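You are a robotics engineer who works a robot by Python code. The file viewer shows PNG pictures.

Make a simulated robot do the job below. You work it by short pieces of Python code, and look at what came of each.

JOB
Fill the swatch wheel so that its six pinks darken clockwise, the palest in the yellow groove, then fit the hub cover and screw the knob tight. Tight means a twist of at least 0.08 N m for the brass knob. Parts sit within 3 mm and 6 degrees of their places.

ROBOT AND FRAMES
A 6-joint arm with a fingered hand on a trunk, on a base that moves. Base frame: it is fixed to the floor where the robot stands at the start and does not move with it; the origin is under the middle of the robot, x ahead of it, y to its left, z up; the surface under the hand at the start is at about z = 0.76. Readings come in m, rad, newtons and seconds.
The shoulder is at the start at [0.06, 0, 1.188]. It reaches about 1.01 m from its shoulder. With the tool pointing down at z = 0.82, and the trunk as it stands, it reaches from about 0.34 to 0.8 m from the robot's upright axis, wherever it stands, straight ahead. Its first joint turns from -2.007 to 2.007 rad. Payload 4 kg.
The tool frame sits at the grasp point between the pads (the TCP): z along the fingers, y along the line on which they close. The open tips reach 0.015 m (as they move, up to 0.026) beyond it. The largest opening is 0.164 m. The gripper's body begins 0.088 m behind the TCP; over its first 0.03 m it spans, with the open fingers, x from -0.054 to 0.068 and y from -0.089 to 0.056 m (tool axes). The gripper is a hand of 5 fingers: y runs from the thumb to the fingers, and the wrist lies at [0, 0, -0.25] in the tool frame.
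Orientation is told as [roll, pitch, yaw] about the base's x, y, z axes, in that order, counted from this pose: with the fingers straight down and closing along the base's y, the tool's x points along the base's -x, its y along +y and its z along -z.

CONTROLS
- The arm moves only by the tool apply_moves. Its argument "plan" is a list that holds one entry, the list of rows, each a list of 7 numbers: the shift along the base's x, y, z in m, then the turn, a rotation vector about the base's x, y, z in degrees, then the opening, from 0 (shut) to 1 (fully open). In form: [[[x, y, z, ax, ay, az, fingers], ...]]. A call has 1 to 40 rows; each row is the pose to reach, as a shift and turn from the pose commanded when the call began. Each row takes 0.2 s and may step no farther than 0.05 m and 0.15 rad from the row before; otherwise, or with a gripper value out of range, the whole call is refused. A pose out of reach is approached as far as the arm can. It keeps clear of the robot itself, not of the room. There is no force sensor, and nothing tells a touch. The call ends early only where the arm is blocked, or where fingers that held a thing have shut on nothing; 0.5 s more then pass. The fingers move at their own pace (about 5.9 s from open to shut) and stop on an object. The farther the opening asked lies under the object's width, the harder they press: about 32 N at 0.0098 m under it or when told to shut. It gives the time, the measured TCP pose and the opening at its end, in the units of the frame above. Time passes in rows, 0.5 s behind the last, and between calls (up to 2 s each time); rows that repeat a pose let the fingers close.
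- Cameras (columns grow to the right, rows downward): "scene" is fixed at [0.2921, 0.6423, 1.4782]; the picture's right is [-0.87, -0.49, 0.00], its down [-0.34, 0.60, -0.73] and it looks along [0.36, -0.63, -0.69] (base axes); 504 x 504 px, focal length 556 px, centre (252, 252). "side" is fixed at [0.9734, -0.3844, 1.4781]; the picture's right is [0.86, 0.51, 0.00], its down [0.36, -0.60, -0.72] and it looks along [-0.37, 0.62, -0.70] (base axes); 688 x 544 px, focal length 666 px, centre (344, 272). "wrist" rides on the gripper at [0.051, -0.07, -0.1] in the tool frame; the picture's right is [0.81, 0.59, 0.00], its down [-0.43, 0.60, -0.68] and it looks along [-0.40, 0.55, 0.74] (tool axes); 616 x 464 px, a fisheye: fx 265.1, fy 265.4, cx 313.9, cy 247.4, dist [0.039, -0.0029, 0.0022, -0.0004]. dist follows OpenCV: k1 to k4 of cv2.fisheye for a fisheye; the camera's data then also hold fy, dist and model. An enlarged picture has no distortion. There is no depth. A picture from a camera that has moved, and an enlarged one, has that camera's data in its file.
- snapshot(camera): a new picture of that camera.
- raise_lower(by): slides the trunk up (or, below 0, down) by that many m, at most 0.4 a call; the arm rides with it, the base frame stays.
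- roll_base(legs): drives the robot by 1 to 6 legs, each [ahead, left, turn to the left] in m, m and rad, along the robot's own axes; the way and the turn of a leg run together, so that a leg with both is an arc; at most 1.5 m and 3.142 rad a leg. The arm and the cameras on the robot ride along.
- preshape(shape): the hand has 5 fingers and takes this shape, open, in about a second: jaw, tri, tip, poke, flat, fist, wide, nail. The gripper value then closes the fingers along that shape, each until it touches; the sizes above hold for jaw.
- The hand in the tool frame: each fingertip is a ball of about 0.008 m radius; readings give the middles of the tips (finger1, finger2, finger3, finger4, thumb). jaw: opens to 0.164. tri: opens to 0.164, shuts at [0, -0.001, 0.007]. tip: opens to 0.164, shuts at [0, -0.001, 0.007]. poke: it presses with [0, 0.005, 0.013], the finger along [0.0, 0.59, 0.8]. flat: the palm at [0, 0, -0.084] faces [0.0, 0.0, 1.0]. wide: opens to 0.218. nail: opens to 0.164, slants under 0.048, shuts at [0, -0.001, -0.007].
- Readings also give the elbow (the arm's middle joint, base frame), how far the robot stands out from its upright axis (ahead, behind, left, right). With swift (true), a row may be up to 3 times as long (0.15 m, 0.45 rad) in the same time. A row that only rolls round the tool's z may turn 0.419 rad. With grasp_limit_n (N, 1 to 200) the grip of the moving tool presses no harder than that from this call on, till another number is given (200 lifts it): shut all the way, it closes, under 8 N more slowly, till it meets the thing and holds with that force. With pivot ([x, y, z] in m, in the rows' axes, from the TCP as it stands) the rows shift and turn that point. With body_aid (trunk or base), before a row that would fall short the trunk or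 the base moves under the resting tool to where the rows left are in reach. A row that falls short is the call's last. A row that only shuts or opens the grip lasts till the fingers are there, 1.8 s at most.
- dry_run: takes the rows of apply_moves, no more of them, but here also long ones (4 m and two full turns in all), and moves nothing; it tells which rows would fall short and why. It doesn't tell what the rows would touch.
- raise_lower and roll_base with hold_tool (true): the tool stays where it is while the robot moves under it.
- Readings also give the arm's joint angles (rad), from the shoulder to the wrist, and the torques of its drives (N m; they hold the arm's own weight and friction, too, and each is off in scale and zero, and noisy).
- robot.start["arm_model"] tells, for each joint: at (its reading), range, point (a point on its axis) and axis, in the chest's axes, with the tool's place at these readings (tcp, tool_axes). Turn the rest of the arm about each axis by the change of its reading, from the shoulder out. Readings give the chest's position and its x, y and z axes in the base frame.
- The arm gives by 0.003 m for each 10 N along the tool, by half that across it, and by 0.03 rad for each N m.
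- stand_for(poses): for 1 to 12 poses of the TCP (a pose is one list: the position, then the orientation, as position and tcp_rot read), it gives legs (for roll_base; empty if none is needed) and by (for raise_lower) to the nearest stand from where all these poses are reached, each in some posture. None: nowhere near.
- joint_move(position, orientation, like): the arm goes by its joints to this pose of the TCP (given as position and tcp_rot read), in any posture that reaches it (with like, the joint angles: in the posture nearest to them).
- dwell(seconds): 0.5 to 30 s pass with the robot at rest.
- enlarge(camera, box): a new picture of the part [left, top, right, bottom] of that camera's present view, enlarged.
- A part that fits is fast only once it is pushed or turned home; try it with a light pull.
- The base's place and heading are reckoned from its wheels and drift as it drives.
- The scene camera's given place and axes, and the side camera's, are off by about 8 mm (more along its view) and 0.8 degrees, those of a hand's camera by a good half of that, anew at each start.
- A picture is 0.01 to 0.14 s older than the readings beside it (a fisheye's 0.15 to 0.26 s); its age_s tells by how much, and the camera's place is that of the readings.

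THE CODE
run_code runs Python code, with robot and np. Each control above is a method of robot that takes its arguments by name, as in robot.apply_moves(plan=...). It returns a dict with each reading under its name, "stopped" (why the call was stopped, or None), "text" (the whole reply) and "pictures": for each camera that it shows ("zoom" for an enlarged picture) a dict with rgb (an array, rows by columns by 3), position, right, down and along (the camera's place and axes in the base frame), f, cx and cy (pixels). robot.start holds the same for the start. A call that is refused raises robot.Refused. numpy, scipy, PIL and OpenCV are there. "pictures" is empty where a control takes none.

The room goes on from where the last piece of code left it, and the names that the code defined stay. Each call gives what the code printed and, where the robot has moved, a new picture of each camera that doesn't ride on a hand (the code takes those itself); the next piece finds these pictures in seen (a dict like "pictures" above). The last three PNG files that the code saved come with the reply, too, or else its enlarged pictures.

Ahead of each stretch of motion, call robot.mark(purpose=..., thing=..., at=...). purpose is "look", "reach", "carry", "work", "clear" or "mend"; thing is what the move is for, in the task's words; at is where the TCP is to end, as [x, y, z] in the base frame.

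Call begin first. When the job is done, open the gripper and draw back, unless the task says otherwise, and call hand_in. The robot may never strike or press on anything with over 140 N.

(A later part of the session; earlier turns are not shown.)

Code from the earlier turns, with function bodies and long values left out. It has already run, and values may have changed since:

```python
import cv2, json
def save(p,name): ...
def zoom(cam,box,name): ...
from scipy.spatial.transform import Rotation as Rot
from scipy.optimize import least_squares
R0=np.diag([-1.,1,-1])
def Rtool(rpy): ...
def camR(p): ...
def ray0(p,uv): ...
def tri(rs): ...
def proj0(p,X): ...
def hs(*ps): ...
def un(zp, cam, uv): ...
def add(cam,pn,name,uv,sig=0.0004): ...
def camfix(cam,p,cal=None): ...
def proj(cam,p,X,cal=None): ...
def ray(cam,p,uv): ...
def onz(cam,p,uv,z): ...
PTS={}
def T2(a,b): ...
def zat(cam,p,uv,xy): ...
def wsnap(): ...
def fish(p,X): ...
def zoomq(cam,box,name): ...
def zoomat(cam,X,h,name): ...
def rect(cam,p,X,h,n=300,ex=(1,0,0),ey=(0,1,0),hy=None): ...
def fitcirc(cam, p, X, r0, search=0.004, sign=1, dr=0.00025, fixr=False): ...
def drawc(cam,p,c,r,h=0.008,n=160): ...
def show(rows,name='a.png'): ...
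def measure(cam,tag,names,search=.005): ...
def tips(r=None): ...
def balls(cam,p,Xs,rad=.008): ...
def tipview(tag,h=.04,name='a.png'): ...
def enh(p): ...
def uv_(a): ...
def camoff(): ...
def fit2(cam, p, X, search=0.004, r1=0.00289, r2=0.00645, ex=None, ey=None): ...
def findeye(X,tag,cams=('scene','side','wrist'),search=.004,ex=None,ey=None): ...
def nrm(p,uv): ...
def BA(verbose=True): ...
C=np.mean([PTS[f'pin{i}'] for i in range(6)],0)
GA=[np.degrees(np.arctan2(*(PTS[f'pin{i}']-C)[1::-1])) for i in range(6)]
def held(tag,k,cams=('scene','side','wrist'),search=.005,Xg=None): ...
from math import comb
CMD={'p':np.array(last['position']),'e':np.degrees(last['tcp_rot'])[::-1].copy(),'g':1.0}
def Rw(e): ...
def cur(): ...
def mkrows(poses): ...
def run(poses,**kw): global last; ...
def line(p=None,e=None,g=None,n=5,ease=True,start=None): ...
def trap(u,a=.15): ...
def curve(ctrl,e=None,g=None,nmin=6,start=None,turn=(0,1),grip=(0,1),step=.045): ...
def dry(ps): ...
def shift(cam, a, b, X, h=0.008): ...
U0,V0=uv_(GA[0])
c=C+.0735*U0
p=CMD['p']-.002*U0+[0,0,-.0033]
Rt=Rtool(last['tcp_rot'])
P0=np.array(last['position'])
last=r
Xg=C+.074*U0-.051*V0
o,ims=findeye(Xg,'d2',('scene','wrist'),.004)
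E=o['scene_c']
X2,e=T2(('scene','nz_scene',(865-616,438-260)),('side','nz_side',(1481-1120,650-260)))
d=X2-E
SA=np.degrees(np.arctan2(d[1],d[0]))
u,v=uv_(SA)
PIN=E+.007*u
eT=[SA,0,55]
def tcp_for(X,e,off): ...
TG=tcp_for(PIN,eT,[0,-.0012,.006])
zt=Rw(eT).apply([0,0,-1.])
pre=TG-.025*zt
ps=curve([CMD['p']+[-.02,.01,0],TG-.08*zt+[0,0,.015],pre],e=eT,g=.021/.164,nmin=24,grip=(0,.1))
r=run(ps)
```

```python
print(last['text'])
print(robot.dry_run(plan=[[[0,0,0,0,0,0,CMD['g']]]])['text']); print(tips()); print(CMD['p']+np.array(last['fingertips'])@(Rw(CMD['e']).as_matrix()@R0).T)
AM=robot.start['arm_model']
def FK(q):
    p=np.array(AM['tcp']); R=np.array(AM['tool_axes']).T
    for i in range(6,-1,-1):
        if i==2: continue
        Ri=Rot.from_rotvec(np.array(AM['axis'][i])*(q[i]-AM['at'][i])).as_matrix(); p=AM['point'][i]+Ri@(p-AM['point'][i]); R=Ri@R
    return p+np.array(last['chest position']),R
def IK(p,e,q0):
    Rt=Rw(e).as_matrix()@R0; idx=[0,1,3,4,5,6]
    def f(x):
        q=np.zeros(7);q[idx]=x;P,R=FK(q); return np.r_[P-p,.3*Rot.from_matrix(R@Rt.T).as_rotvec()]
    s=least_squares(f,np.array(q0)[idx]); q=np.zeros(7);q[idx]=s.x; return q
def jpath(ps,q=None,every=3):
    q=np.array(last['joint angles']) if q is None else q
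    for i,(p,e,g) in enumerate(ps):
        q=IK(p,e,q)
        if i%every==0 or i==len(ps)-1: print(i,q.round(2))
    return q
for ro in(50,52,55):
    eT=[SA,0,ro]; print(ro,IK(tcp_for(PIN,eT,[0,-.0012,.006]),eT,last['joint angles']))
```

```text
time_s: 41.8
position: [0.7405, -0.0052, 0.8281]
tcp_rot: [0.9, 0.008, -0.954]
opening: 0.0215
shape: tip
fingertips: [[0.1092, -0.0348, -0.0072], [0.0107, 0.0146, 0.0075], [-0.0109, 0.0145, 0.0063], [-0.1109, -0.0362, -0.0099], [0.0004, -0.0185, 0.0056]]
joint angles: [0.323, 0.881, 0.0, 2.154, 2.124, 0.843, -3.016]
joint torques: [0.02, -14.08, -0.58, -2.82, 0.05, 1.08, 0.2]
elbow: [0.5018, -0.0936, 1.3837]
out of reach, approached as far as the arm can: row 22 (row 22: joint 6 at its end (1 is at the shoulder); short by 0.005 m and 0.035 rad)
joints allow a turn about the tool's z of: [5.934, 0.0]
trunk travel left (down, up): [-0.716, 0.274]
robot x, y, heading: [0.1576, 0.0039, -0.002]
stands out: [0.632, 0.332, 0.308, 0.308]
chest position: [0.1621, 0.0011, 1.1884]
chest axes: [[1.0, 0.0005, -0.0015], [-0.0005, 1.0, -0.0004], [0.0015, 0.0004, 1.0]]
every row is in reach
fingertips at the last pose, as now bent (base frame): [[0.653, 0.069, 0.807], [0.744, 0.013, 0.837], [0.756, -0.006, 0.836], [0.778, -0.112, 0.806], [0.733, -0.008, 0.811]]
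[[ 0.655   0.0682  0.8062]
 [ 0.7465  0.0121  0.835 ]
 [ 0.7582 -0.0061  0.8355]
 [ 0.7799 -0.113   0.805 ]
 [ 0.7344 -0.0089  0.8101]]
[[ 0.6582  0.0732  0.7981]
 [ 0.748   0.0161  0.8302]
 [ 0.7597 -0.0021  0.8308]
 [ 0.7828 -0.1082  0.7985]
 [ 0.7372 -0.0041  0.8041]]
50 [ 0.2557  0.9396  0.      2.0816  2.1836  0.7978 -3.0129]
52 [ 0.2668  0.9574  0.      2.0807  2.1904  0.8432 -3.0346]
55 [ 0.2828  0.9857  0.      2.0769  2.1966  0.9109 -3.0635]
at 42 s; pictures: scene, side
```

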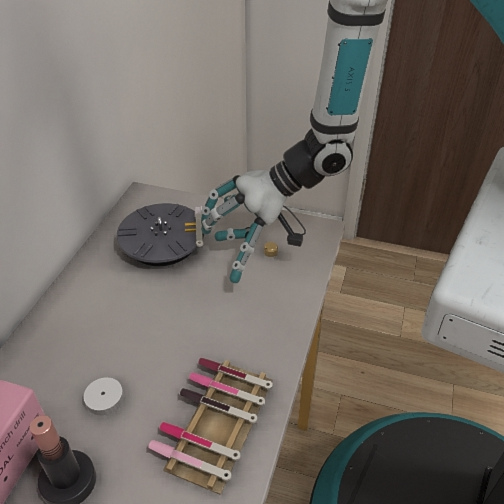

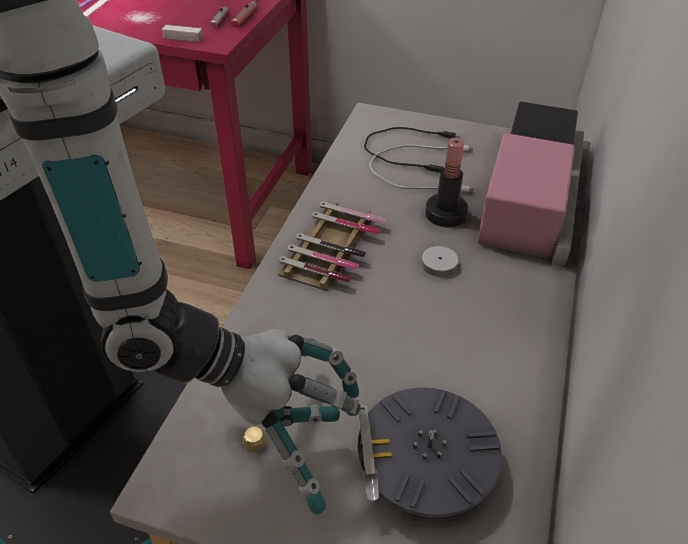

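```python
import re
def dry(ps):
    t=robot.dry_run(plan=[mkrows(ps[:40])])['text'].split('\n')[0]; print(len(ps),t); assert t.startswith('every row')
def cmdtips(n=6):
    acc=[]
    for i in range(n):
        d=np.ones(3)*.001*(i/n-.42); t=robot.dry_run(plan=[[[*d,0,0,0,CMD['g']]]])['text']
        acc.append(np.array(json.loads(t[t.index('[['):t.index(']]')+2]))-d)
    return np.mean(acc,0)
Tc=cmdtips(); F=np.array(last['fingertips'])
Rk,_=Rot.align_vectors(Tc-Tc.mean(0),F-F.mean(0)); pk=Tc.mean(0)-Rk.apply(F.mean(0))
print(pk,Rot.from_matrix(Rk.as_matrix()@R0).as_euler('ZYX',degrees=True),np.abs(Rk.apply(F)+pk-Tc).max())
print(ps[21])
for dy in(0,-3,-5,-7):
    eT=[SA+dy,0,53]; print(dy,IK(tcp_for(PIN,eT,[0,-.0012,.006]),eT,last['joint angles']))
eT=[SA-6,0,53]; TG=tcp_for(PIN,eT,[0,-.0012,.006])
U1,V1=uv_(GA[1]); eR=[GA[1]-90-6,0,-52]; PR=C+.070*U1+.051*V1; PR[2]=.807
ps2=curve([TG+[-.03,-.02,.04],tcp_for(PR,eR,[0,-.001,.006])+[-.02,0,.05],tcp_for(PR,eR,[0,-.001,.006])+[0,0,.012]],e=eR,start=(TG,np.array(eT),0.02),nmin=24,turn=(.15,1))
jpath(ps2,IK(TG,eT,last['joint angles']),2)
```

```text
[ 0.7385 -0.0047  0.8292] [-54.4728   0.4004  52.0021] 0.0005149006245472876
(array([ 0.7401, -0.0026,  0.8255]), array([-54.7149,   0.    ,  53.5022]), np.float64(0.12804878048780488))
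0 [ 0.2722  0.9666  0.      2.0798  2.193   0.8658 -3.0447]
-3 [ 0.254   0.9623  0.      2.1024  2.2786  0.8723 -3.0685]
-5 [ 0.2409  0.9598  0.      2.1165  2.3357  0.8776 -3.0828]
-7 [ 0.2269  0.9575  0.      2.1298  2.3926  0.8834 -3.0956]
0 [ 0.23  0.96  0.    2.12  2.36  0.88 -3.09]
2 [ 0.24  0.94  0.    2.14  2.36  0.88 -3.09]
4 [ 0.26  0.91  0.    2.16  2.32  0.86 -3.08]
6 [ 0.27  0.85  0.    2.13  2.07  0.71 -2.94]
8 [ 0.25  0.79  0.    2.04  1.56  0.55 -2.58]
10 [ 0.19  0.76  0.    1.94  0.97  0.51 -2.15]
12 [ 0.12  0.76  0.    1.86  0.49  0.53 -1.83]
14 [ 0.03  0.76  0.    1.82  0.11  0.56 -1.62]
16 [-0.06  0.77  0.    1.82 -0.25  0.56 -1.44]
18 [-0.15  0.77  0.    1.86 -0.65  0.53 -1.21]
20 [-0.22  0.79  0.    1.94 -1.17  0.52 -0.86]
22 [-0.27  0.83  0.    2.03 -1.74  0.6  -0.44]
24 [-0.28  0.89  0.    2.11 -2.16  0.76 -0.17]
26 [-0.27  0.91  0.    2.13 -2.27  0.84 -0.1 ]
at 42 s; pictures: scene, side
```

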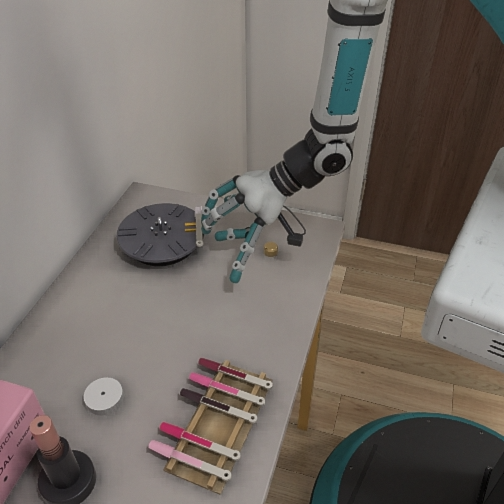

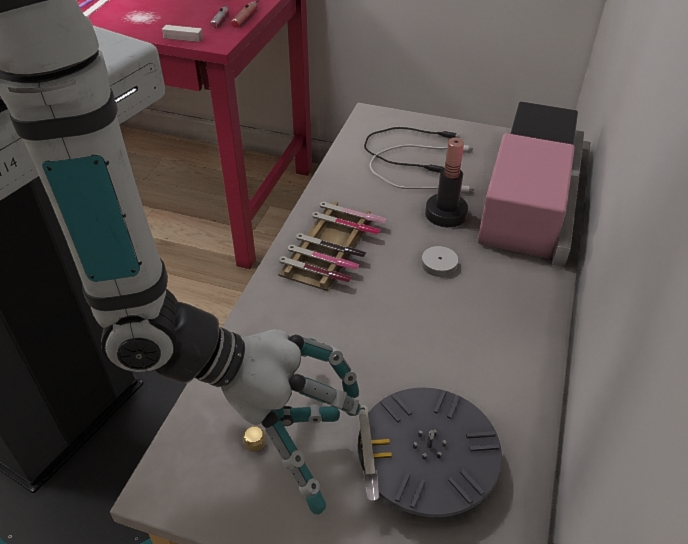

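```python
CMD['p']=pk+np.array([.001,0,-.0005]); CMD['e']=Rot.from_matrix(Rk.as_matrix()@R0).as_euler('ZYX',degrees=True)
for e_ in([SA+3,-2,52],[SA+3,2,52],[SA+5,0,52],[SA+2,-3,53]):
    print(e_,IK(tcp_for(PIN,e_,[0,-.0012,.006]),e_,last['joint angles'])[6])
```

```text
[np.float64(-51.72302952100525), -2, 52] -3.066711628167904
[np.float64(-51.72302952100525), 2, 52] -2.9487404766879037
[np.float64(-49.72302952100525), 0, 52] -2.988589211219199
[np.float64(-52.72302952100525), -3, 53] -3.1131312568618843
at 42 s; pictures: none, as the robot has not moved
```

```python
eT=[SA+4,1.2,53]; TG=tcp_for(PIN,eT,[0,-.0015,.006]); zt=Rw(eT).apply([0,0,-1.])
ps=line(TG-.013*zt,eT,n=4); dry(ps); r=run(ps); print(r['joint angles'])
wsnap(); tipview('tv13',.035)
print('stick in tool',Rtool(r['tcp_rot']).T@(PIN-np.array(r['position'])))
```

```text
4 every row is in reach
t 42.9 pos [0.7518, 0.0039, 0.8177] err mm [ 0.1 -0.1  1.3] ypr [-50.82   1.15  52.48] open 0.0215 
 tips [[0.1092, -0.0348, -0.0072], [0.0107, 0.0146, 0.0075], [-0.0109, 0.0145, 0.0063], [-0.1109, -0.0362, -0.0099], [0.0004, -0.0185, 0.0056]]
[0.319, 0.935, 0.0, 2.077, 2.033, 0.855, -2.974]
stick in tool [ 0.0002 -0.0024  0.0198]
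at 43 s; pictures: scene, side, a.png
```

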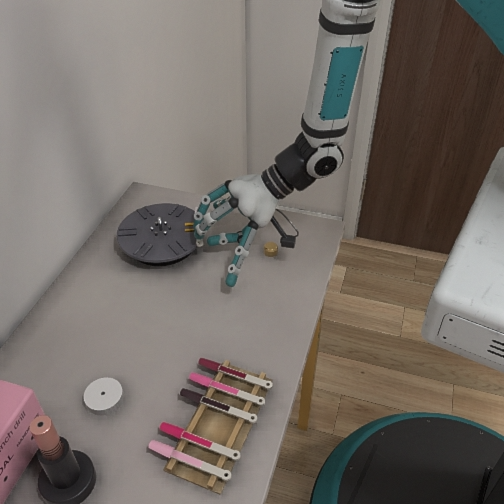

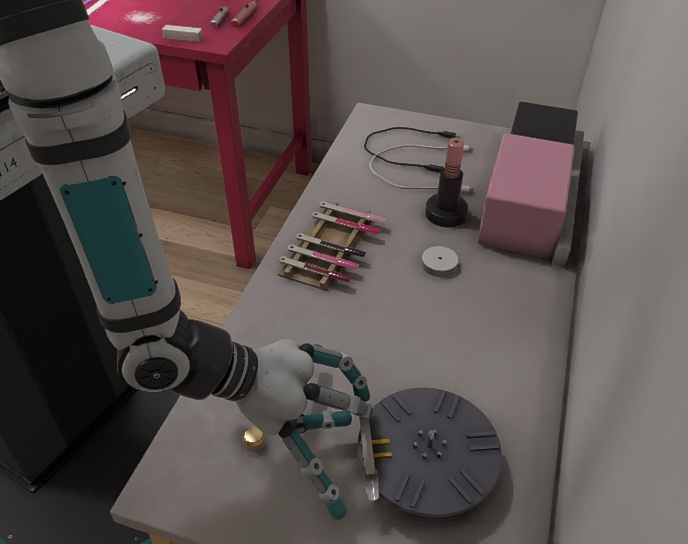

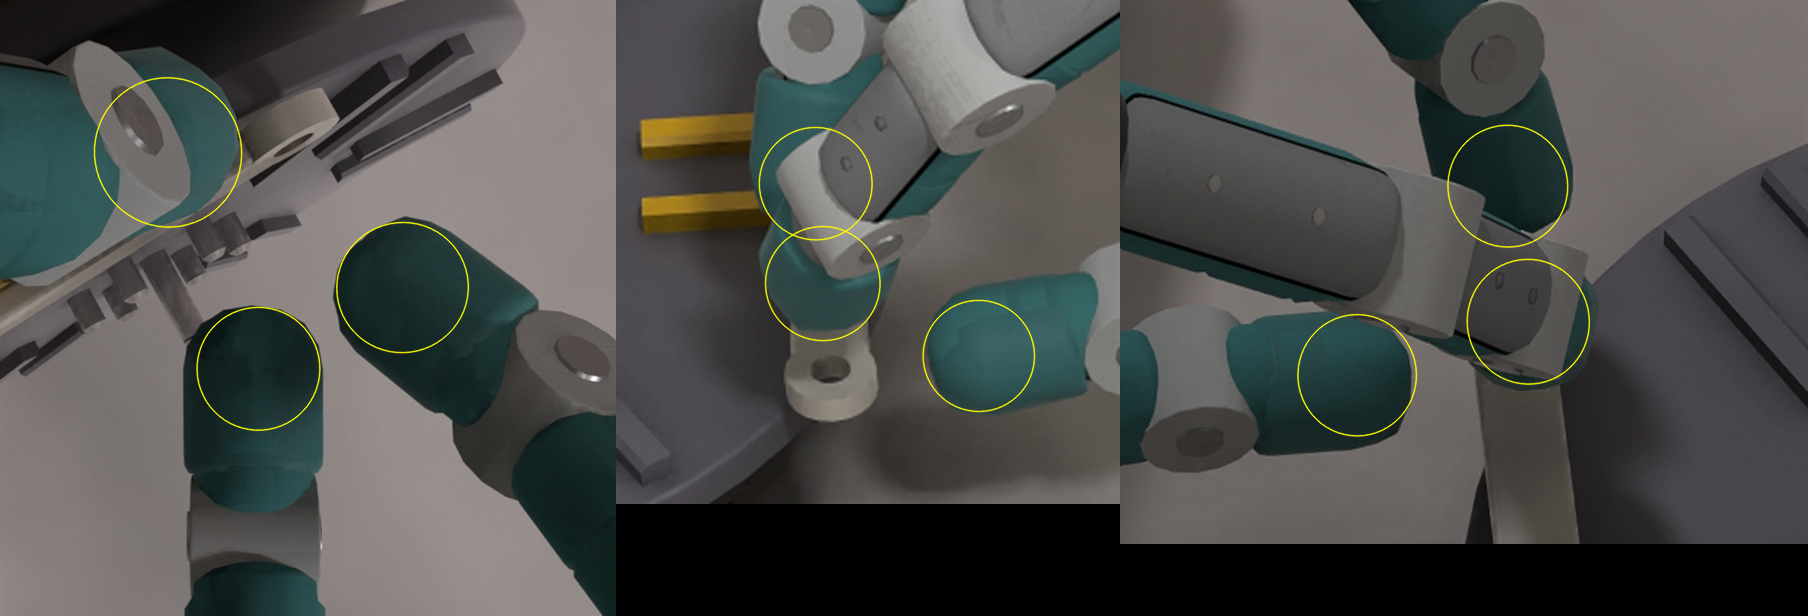

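```python
ps=line(CMD['p']+.014*zt,n=4); dry(ps); r=run(ps)
wsnap(); tipview('tv14',.035)
print('stick in tool',Rtool(r['tcp_rot']).T@(PIN-np.array(r['position'])))
```

```text
4 every row is in reach
t 44.2 pos [0.759, 0.0118, 0.8083] err mm [-1.2  0.5  0.3] ypr [-50.82   1.15  52.48] open 0.0215 
 tips [[0.1092, -0.0348, -0.0072], [0.0107, 0.0146, 0.0075], [-0.0109, 0.0145, 0.0063], [-0.1109, -0.0362, -0.0099], [0.0004, -0.0185, 0.0056]]
stick in tool [-0.0012 -0.0014  0.0057]
at 44 s; pictures: scene, side, a.png
```

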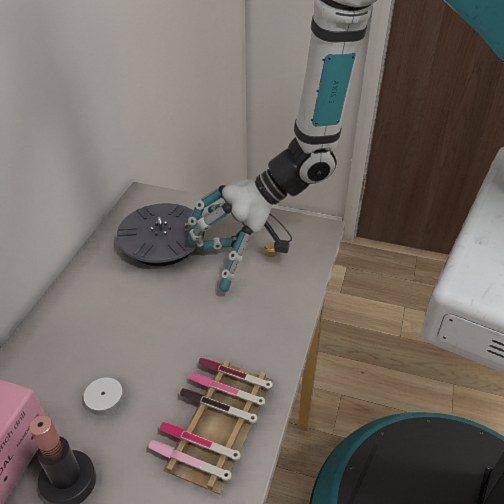

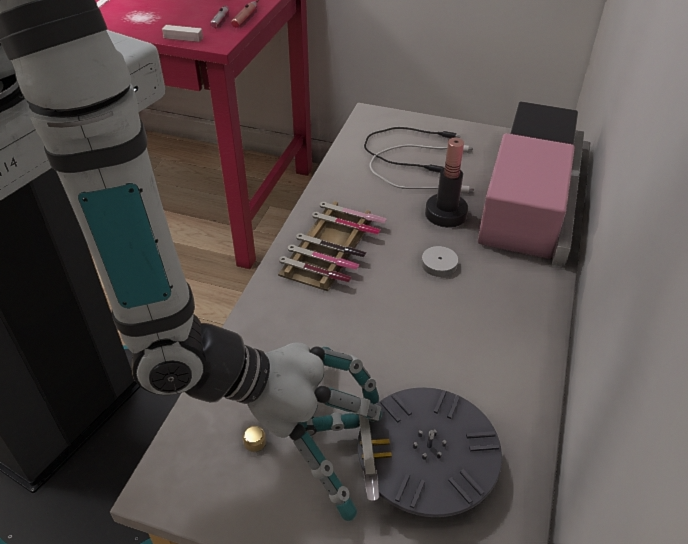

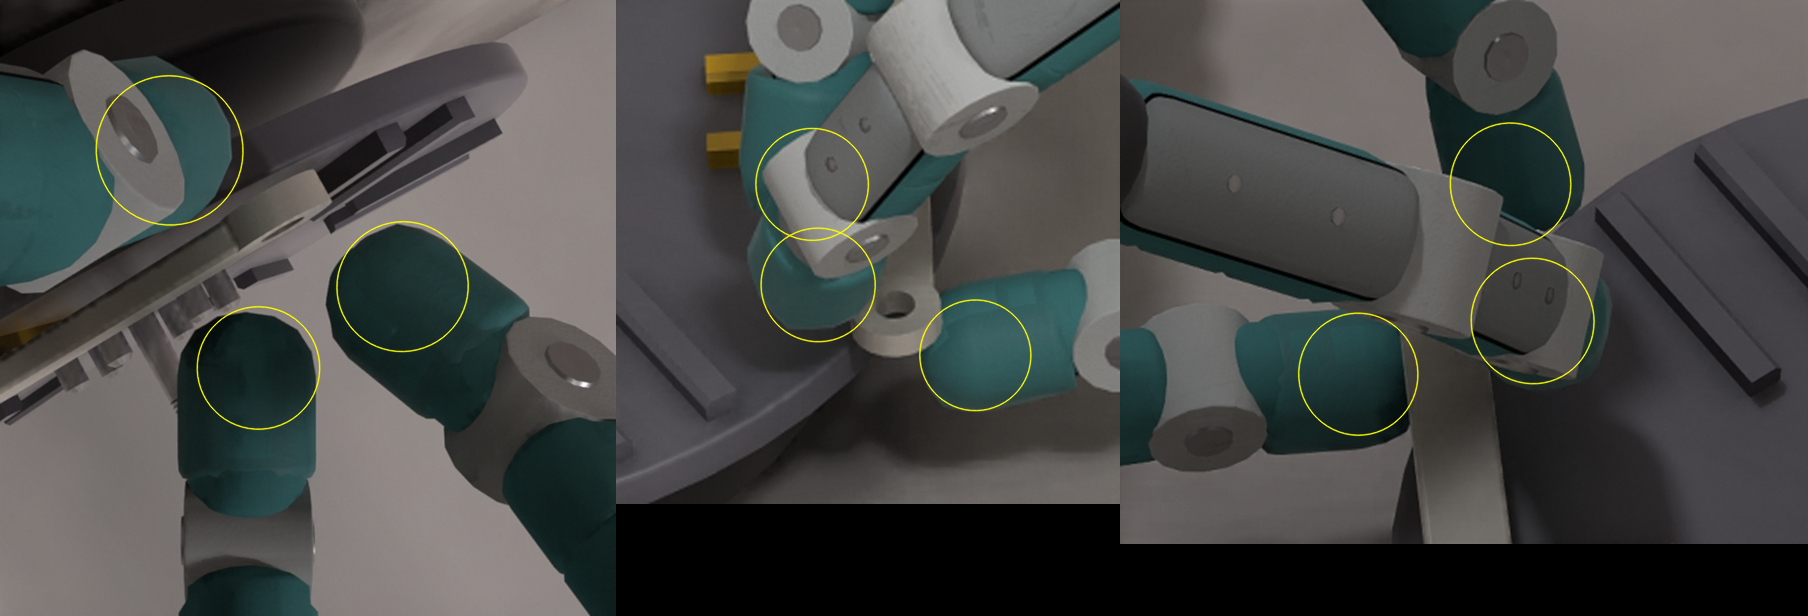

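```python
r=run([(CMD['p'],CMD['e'],.0025/.164)])
wsnap(); tipview('tv15',.05)
```

```text
t 46.6 pos [0.7593, 0.0123, 0.8084] err mm [-0.9  1.   0.4] ypr [-50.88   0.97  52.48] open 0.0022 
 tips [[0.0909, -0.0297, 0.0042], [0.0048, 0.0045, 0.0059], [-0.0051, 0.0032, 0.0068], [-0.0961, -0.0307, 0.0023], [-0.0001, -0.0092, 0.0063]]
at 47 s; pictures: scene, side, a.png
```

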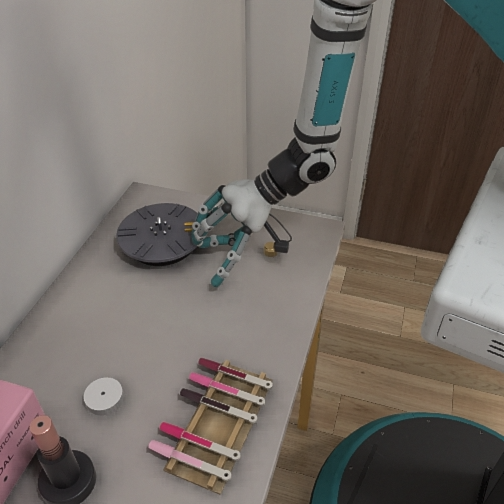

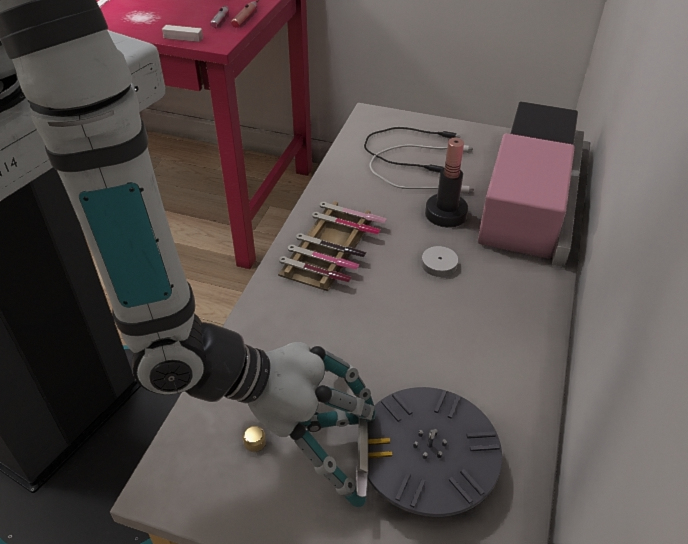

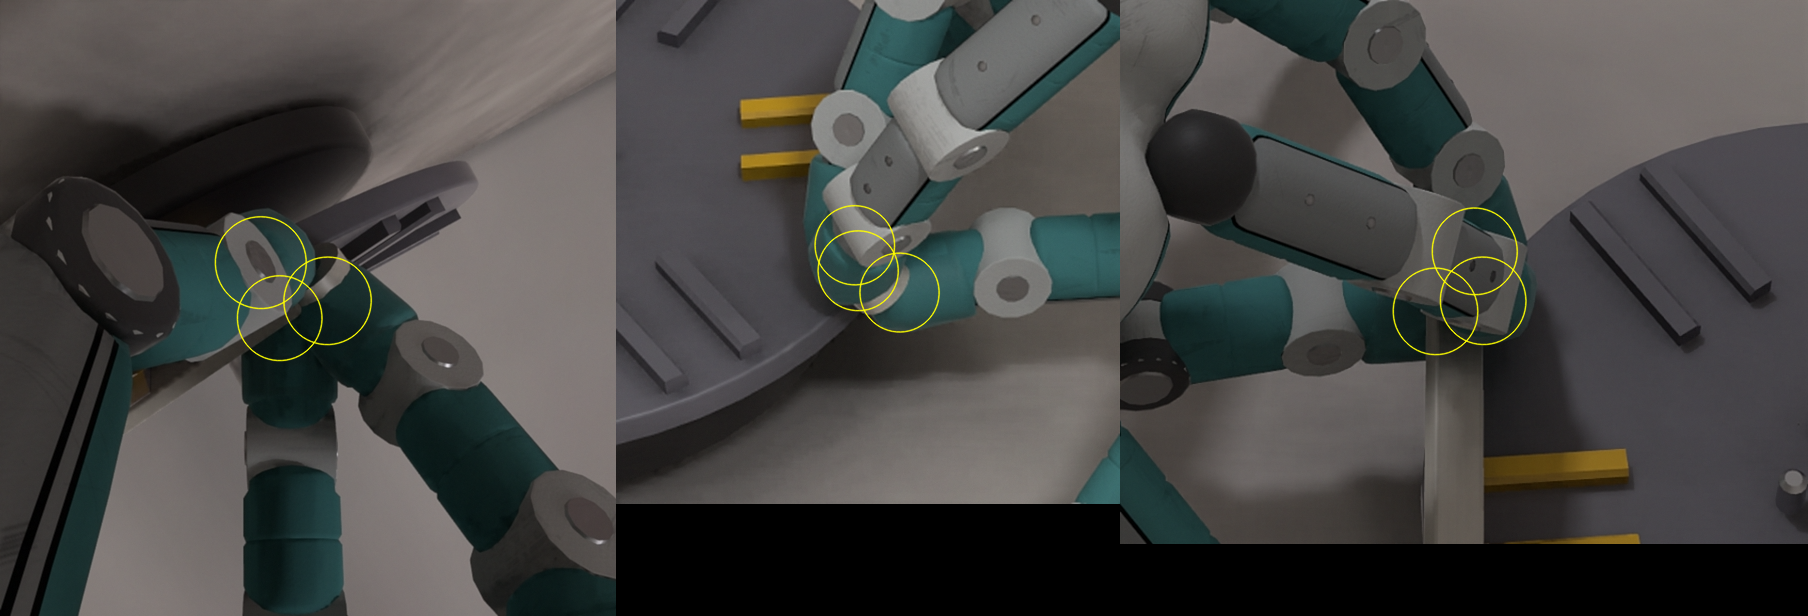

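```python
a=zoom('side',[404,422,456,463],'si_pins2'); b=zoom('scene',[143,208,179,244],'sc_pins2')
c_=zoom('side',[320,400,440,515],'si_h'); d_=zoom('scene',[165,180,245,260],'sc_h')
show([[b,a],[enh(c_),enh(d_)]])
```

```text
at 47 s; pictures: si_h.png, sc_h.png, a.png
```

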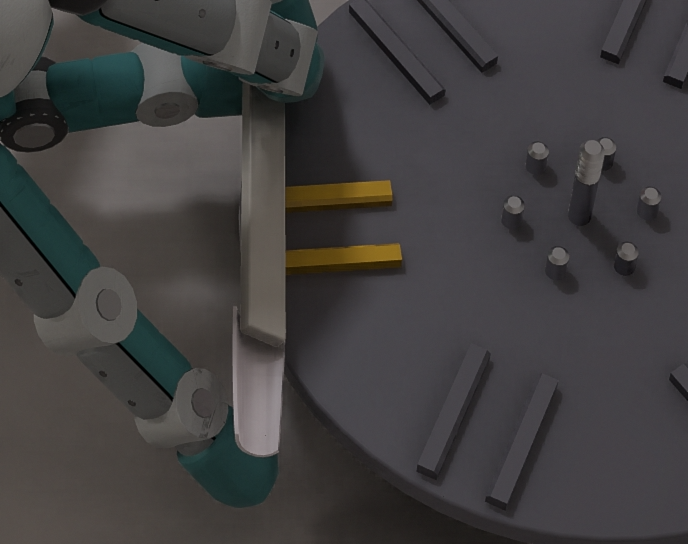

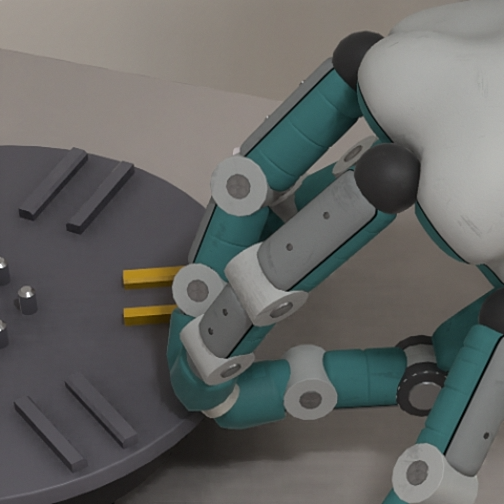

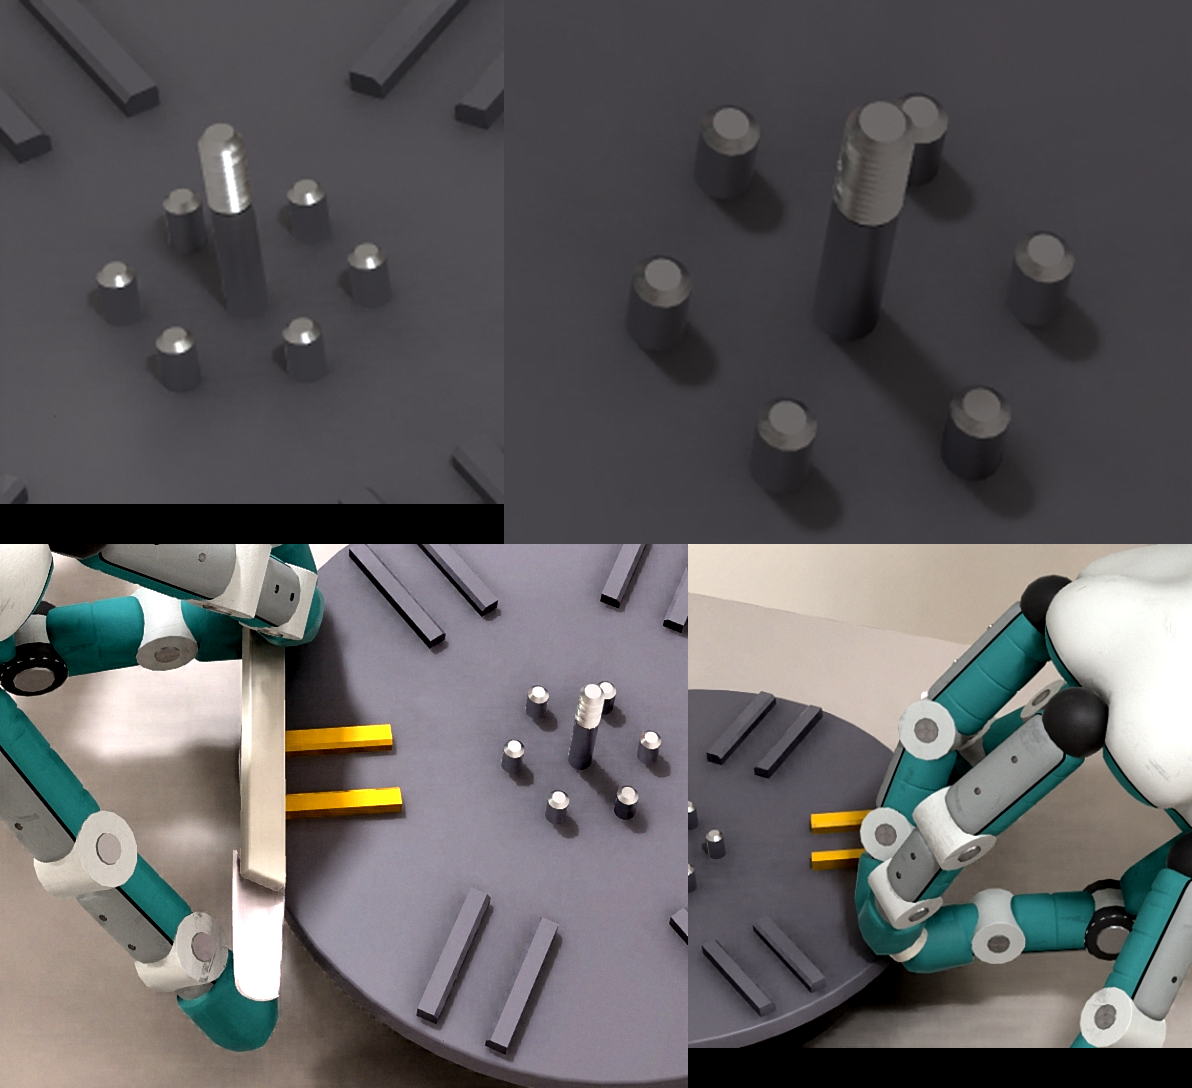

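```python
p0=CMD['p'].copy(); out=np.array([-.95,-.3,0])
ps=curve([p0+.008*out+[0,0,-.004],p0+.02*out+[0,0,-.002],p0+.02*out+[0,0,.014]],e=CMD['e']+[1,0,-3],nmin=8); dry(ps); r=run(ps)
a=zoom('side',[404,422,456,463],'si_pins2'); b=zoom('scene',[143,208,179,244],'sc_pins2')
c_=zoom('side',[300,390,420,505],'si_h'); d_=zoom('scene',[175,175,255,255],'sc_h')
show([[b,a],[enh(c_),enh(d_)]])
```

```text
8 every row is in reach
t 49.5 pos [0.7409, 0.0047, 0.8232] err mm [-0.3 -0.6  1.2] ypr [-49.9    1.55  49.5 ] open 0.0023 
 tips [[0.0889, -0.029, 0.0052], [0.0009, 0.0063, 0.0056], [-0.0065, 0.0056, 0.0071], [-0.0968, -0.031, 0.0036], [0.0002, -0.0076, 0.0051]]
at 49 s; pictures: scene, side, si_h.png, sc_h.png, a.png
```

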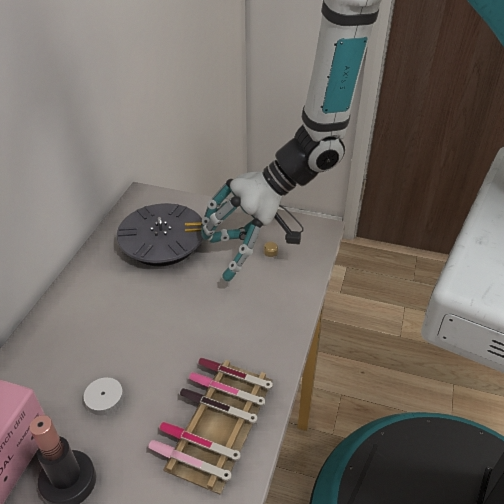

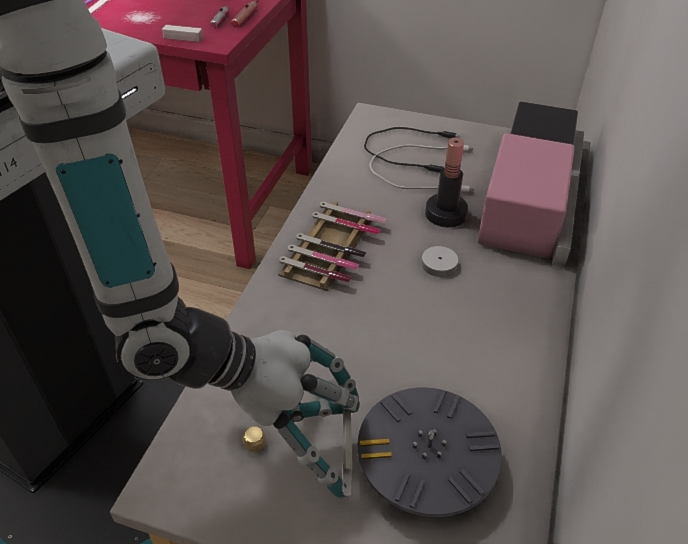

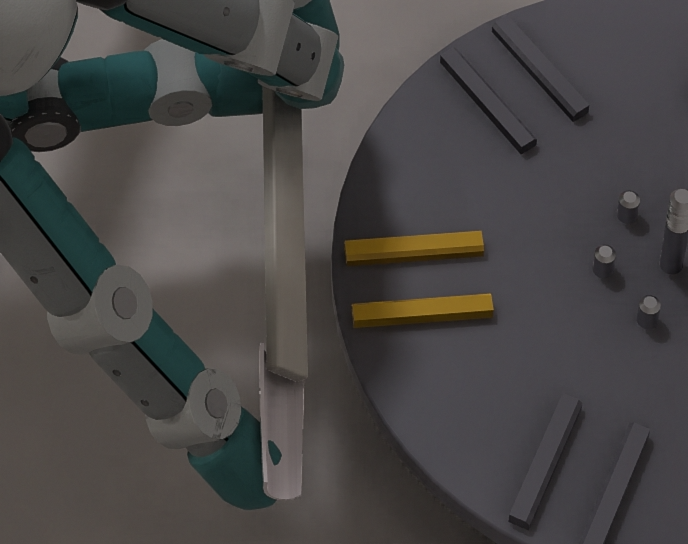

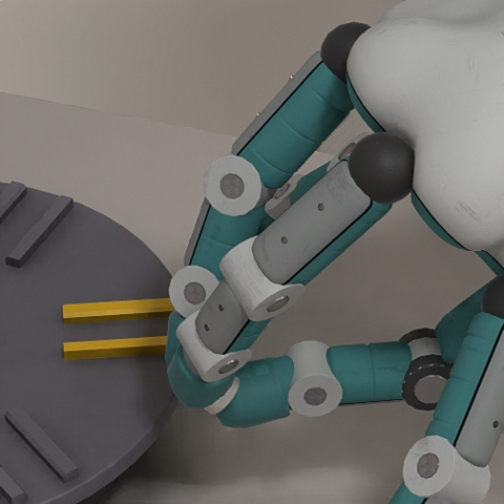

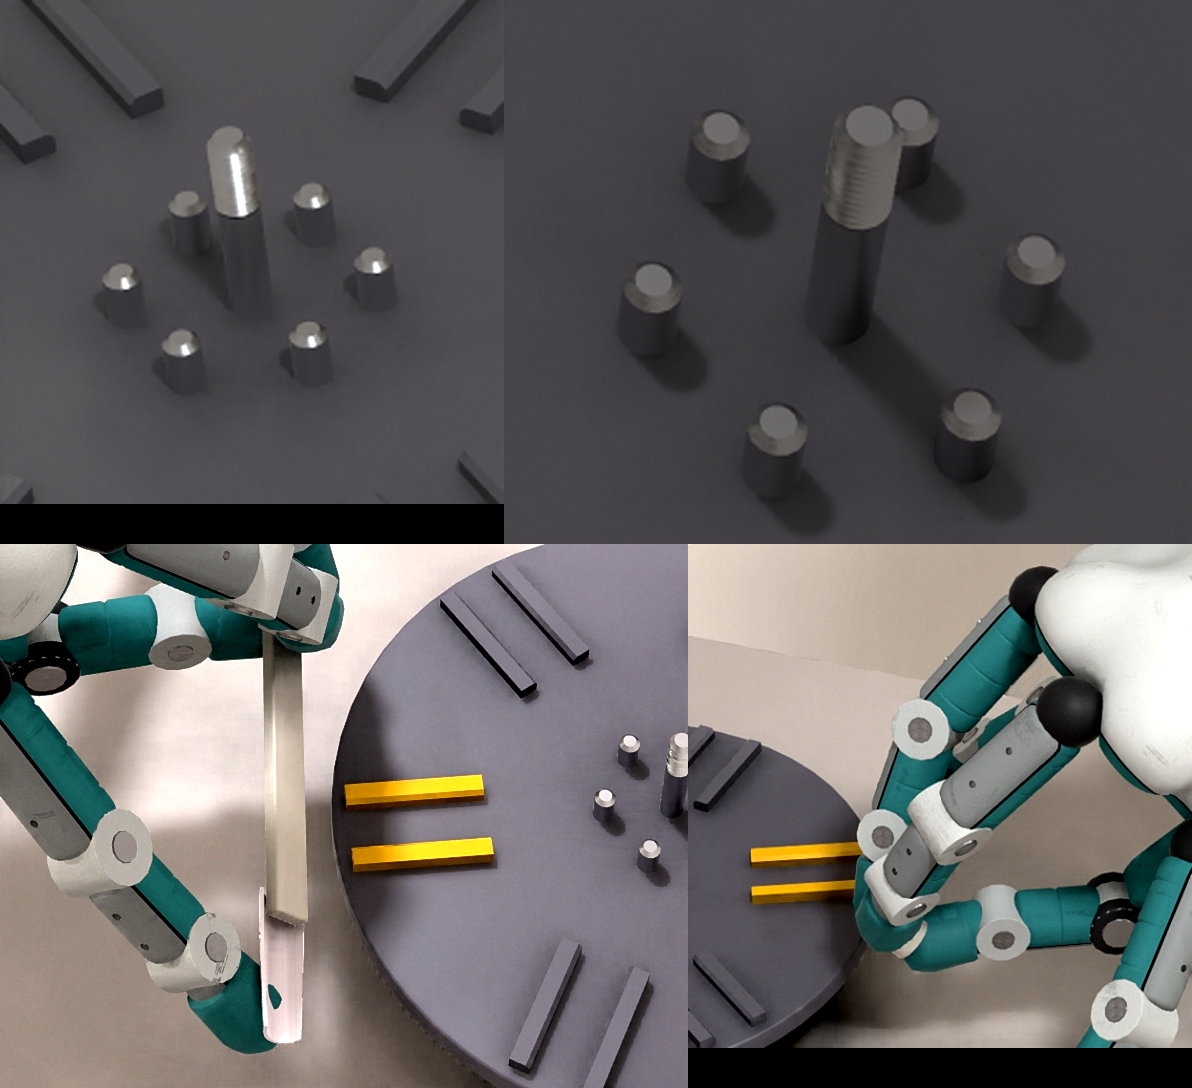

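```python
save(wsnap(),'w.png'); Tt=tips()[[1,2,4]]
show([[enh(zoomat(cam,Tt.mean(0),.025,f'nz_{cam}')) for cam in('wrist','scene','side')]])
```

```text
at 49 s; pictures: w.png, a.png
```

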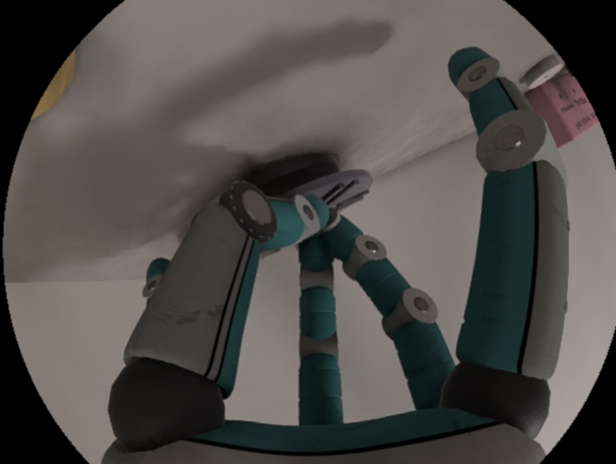

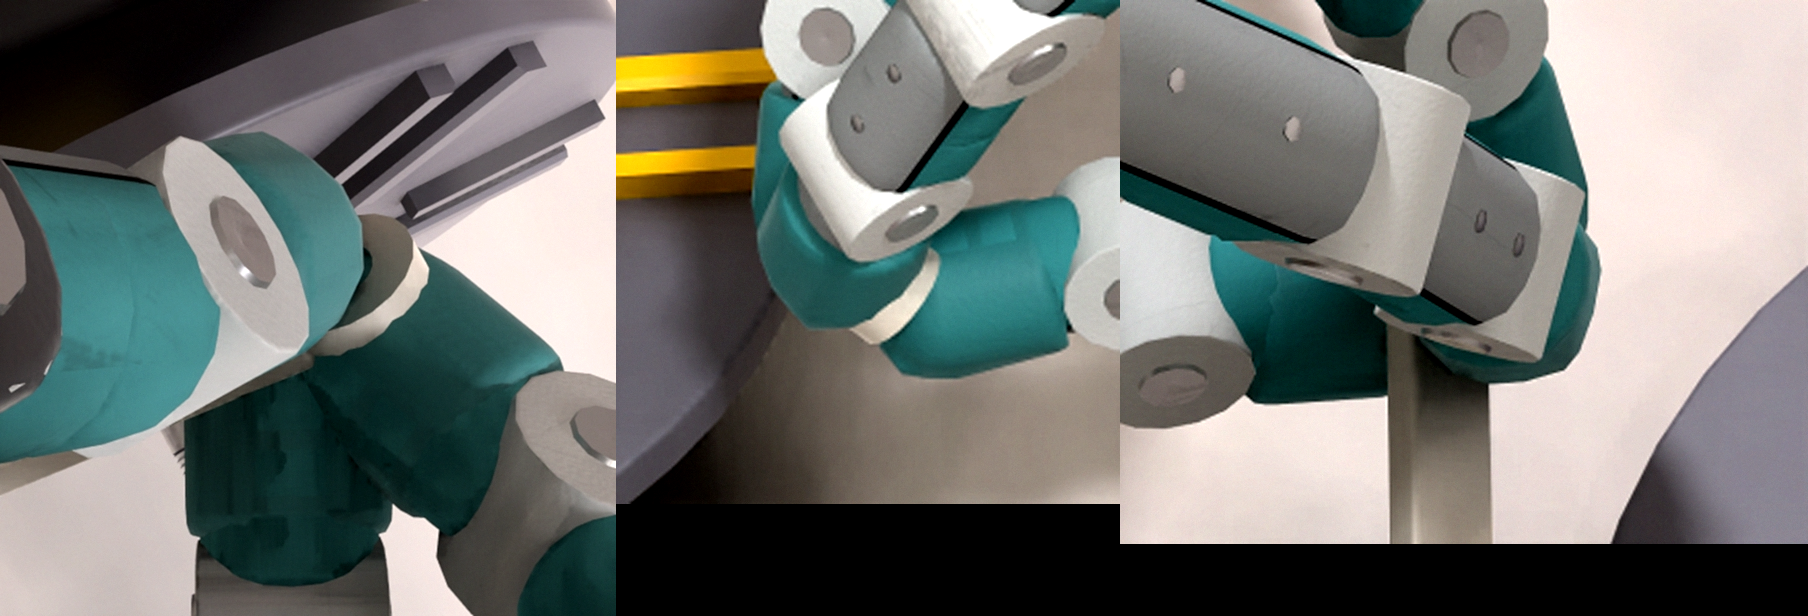

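```python
K=PTS['cover'].copy(); print(K)
print('box top',T2(('scene','sc0',(36,392)),('side','si0',(485,199))))
psi=-190; u,v=uv_(psi); eR=[psi,0,-46]
PR=K-.052*u+[0,0,.005]; TR=tcp_for(PR,eR,[0,-.001,.006])
ps=curve([CMD['p']+[-.03,.03,.03],[.72,.2,.845],TR+[0,-.02,.05],TR+[0,0,.028]],e=eR,nmin=26,turn=(0,.9))
jpath(ps); dry(ps)
robot.mark(purpose='mend',thing='palest pink swatch',at=TR.tolist())
r=run(ps)
wsnap(); show([[zoomat(cam,K+[0,0,.03],.075,f'nz_{cam}') for cam in('wrist','scene','side')]])
```

```text
[0.7163 0.3418 0.7755]
box top (array([0.7477, 0.4165, 0.8546]), [np.float64(0.00039369264800601295), np.float64(0.0003936926480058556)])
0 [ 0.3   0.89  0.    2.11  2.02  0.79 -2.95]
3 [ 0.15  0.77  0.    2.22  2.39  0.57 -2.95]
6 [-0.1   0.67  0.    2.19  3.1   0.17 -3.08]
9 [-0.26  0.7   0.    1.98  5.94  0.28 -5.43]
12 [-0.31  0.81  0.    1.73  6.34  0.61 -5.4 ]
15 [-0.3   0.92  0.    1.55  6.67  0.78 -5.3 ]
18 [-0.27  0.99  0.    1.53  7.07  0.77 -5.3 ]
21 [-0.27  1.02  0.    1.63  7.63  0.71 -5.53]
24 [-0.28  1.04  0.    1.65  7.82  0.7  -5.63]
26 [-0.28  1.05  0.    1.64  7.83  0.7  -5.63]
27 would fall short: row 7, 8, 9, 10, 12, 13, 14, 15, 16, 17, 18, 19, 20, 21, 22, 23, 24, 25, 26, 27 (row 7: joint 4 at its end (1 is at the shoulder); short by 0.006 m and 0.052 rad; another posture of the arm reaches the last pose; with body_aid the robot looks for a place from which the rows are in reach)
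Traceback (most recent call last):
  File "code46", line 6, in <module>
    jpath(ps); dry(ps)
               ~~~^^^^
  File "code38", line 3, in dry
    t=robot.dry_run(plan=[mkrows(ps[:40])])['text'].split('\n')[0]; print(len(ps),t); assert t.startswith('every row')
                                                                                             ~~~~~~~~~~~~^^^^^^^^^^^^^
AssertionError
at 49 s; pictures: scene, side
```

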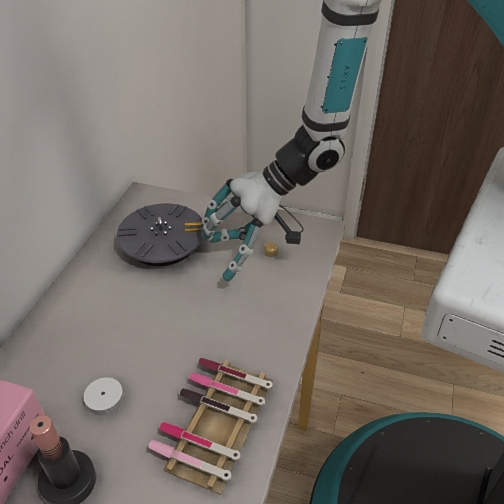

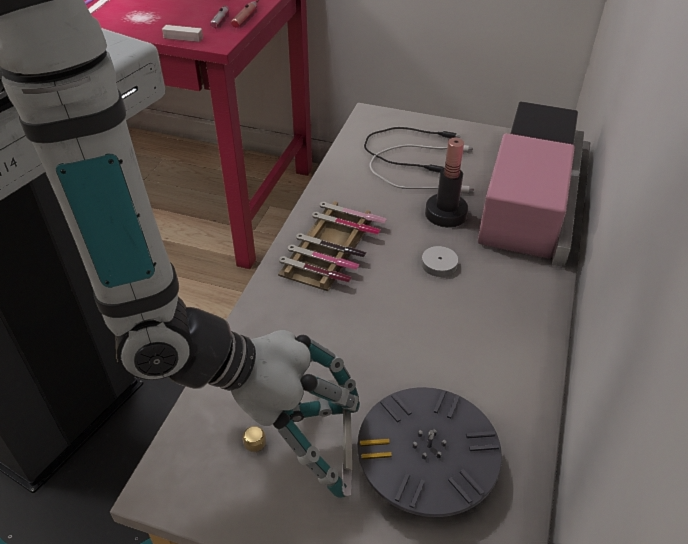

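```python
def bez(P,u):
    k=len(P)-1; return sum(comb(k,j)*u**j*(1-u)**(k-j)*np.array(P[j],float) for j in range(k+1))
P=[CMD['p'],CMD['p']+[-.005,0,.02],CMD['p']+[-.01,.0,.025],[.72,.2,.845],TR+[0,-.02,.05],TR+[0,0,.028]]
e0=CMD['e'].copy(); n=32; ps=[]
for i in range(1,n+1):
    t=i/n; w=trap((t-.22)/.7); w2=trap(t/.92,.1)
    ps.append((bez(P,trap(t,.15)),np.array([e0[0]+(eR[0]-e0[0])*w,e0[1]*(1-w),e0[2]+(eR[2]-e0[2])*w2]),CMD['g']))
al=[cur()]+ps; print(max((Rw(a[1])*Rw(b[1]).inv()).magnitude() for a,b in zip(al,al[1:])))
jpath(ps)
```

```text
0.14313883798730864
0 [ 0.31  0.89  0.    2.1   1.99  0.79 -2.94]
3 [ 0.26  0.81  0.    2.11  1.9   0.61 -2.79]
6 [ 0.17  0.74  0.    2.08  1.62  0.4  -2.42]
9 [ 0.03  0.7   0.    2.05  1.03  0.22 -1.55]
12 [-0.13  0.72  0.    1.94  0.06  0.34 -0.07]
15 [-0.22  0.8   0.    1.75  0.05  0.63  0.41]
18 [-0.25  0.91  0.    1.56  0.25  0.83  0.68]
21 [-0.25  0.99  0.    1.47  0.53  0.89  0.87]
24 [-0.25  1.01  0.    1.53  0.93  0.8   0.9 ]
27 [-0.27  1.03  0.    1.64  1.45  0.71  0.7 ]
30 [-0.28  1.04  0.    1.65  1.54  0.7   0.65]
31 [-0.28  1.05  0.    1.64  1.54  0.7   0.65]
at 49 s; pictures: none, as the robot has not moved
```

```python
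dry(ps)
robot.mark(purpose='mend',thing='palest pink swatch',at=TR.tolist())
r=run(ps)
wsnap(); show([[zoomat(cam,K+[0,0,.03],.075,f'nz_{cam}') for cam in('wrist','scene','side')]])
```

```text
32 every row is in reach
t 56.6 pos [0.766, 0.3291, 0.8112] err mm [-0.6  1.2 -0.8] ypr [170.05  -0.17 -46.29] open 0.0019 
 tips [[0.0889, -0.029, 0.0052], [-0.0063, 0.0052, 0.0031], [-0.0144, -0.0014, 0.0053], [-0.0968, -0.031, 0.0036], [0.0006, -0.0058, 0.004]]
at 57 s; pictures: scene, side, a.png
```

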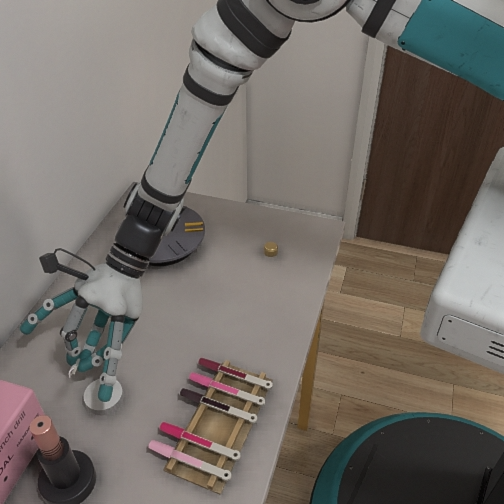

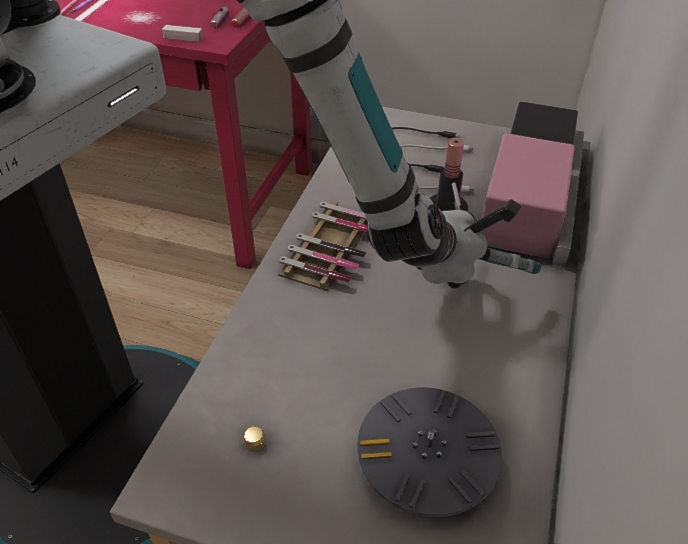

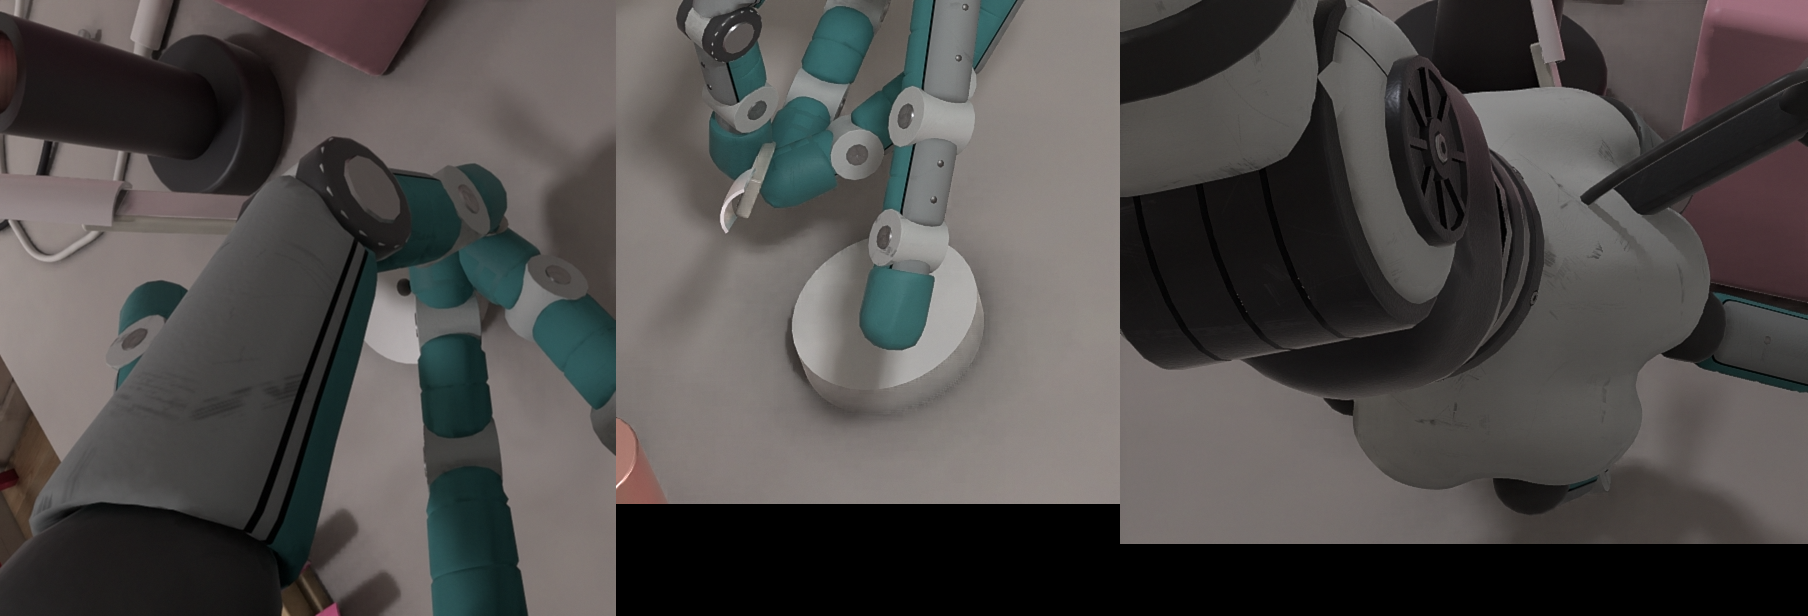

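```python
print(robot.dry_run(plan=[[[0,0,0,0,0,0,CMD['g']]]])['text']); print(tips())
wsnap(); Xn,e=T2(('side','nz_side',(430,57)),('wrist','nz_wrist',(122,203))); Rt=Rtool(last['tcp_rot']); P0=np.array(last['position'])
print(Xn,e,Rt.T@(Xn-P0),proj('scene','nz_scene',Xn))
c=(Xn+P0)/2
show([[zoomat(cam,c,.065,f'ny_{cam}') for cam in('wrist','scene','side')]])
```

```text
every row is in reach
fingertips at the last pose, as now bent (base frame): [[0.857, 0.336, 0.83], [0.758, 0.327, 0.806], [0.753, 0.335, 0.811], [0.675, 0.368, 0.833], [0.767, 0.335, 0.814]]
[[0.8577 0.3372 0.8283]
 [0.7595 0.3289 0.8053]
 [0.7526 0.3363 0.8086]
 [0.6749 0.3695 0.8314]
 [0.7678 0.3358 0.8126]]
[0.7227 0.3671 0.8668] [np.float64(0.0005424153464587963), np.float64(0.0005424153464588004)] [-0.0494 -0.0607 -0.0167] [130.4727 183.2787]
at 57 s; pictures: scene, side, a.png
```

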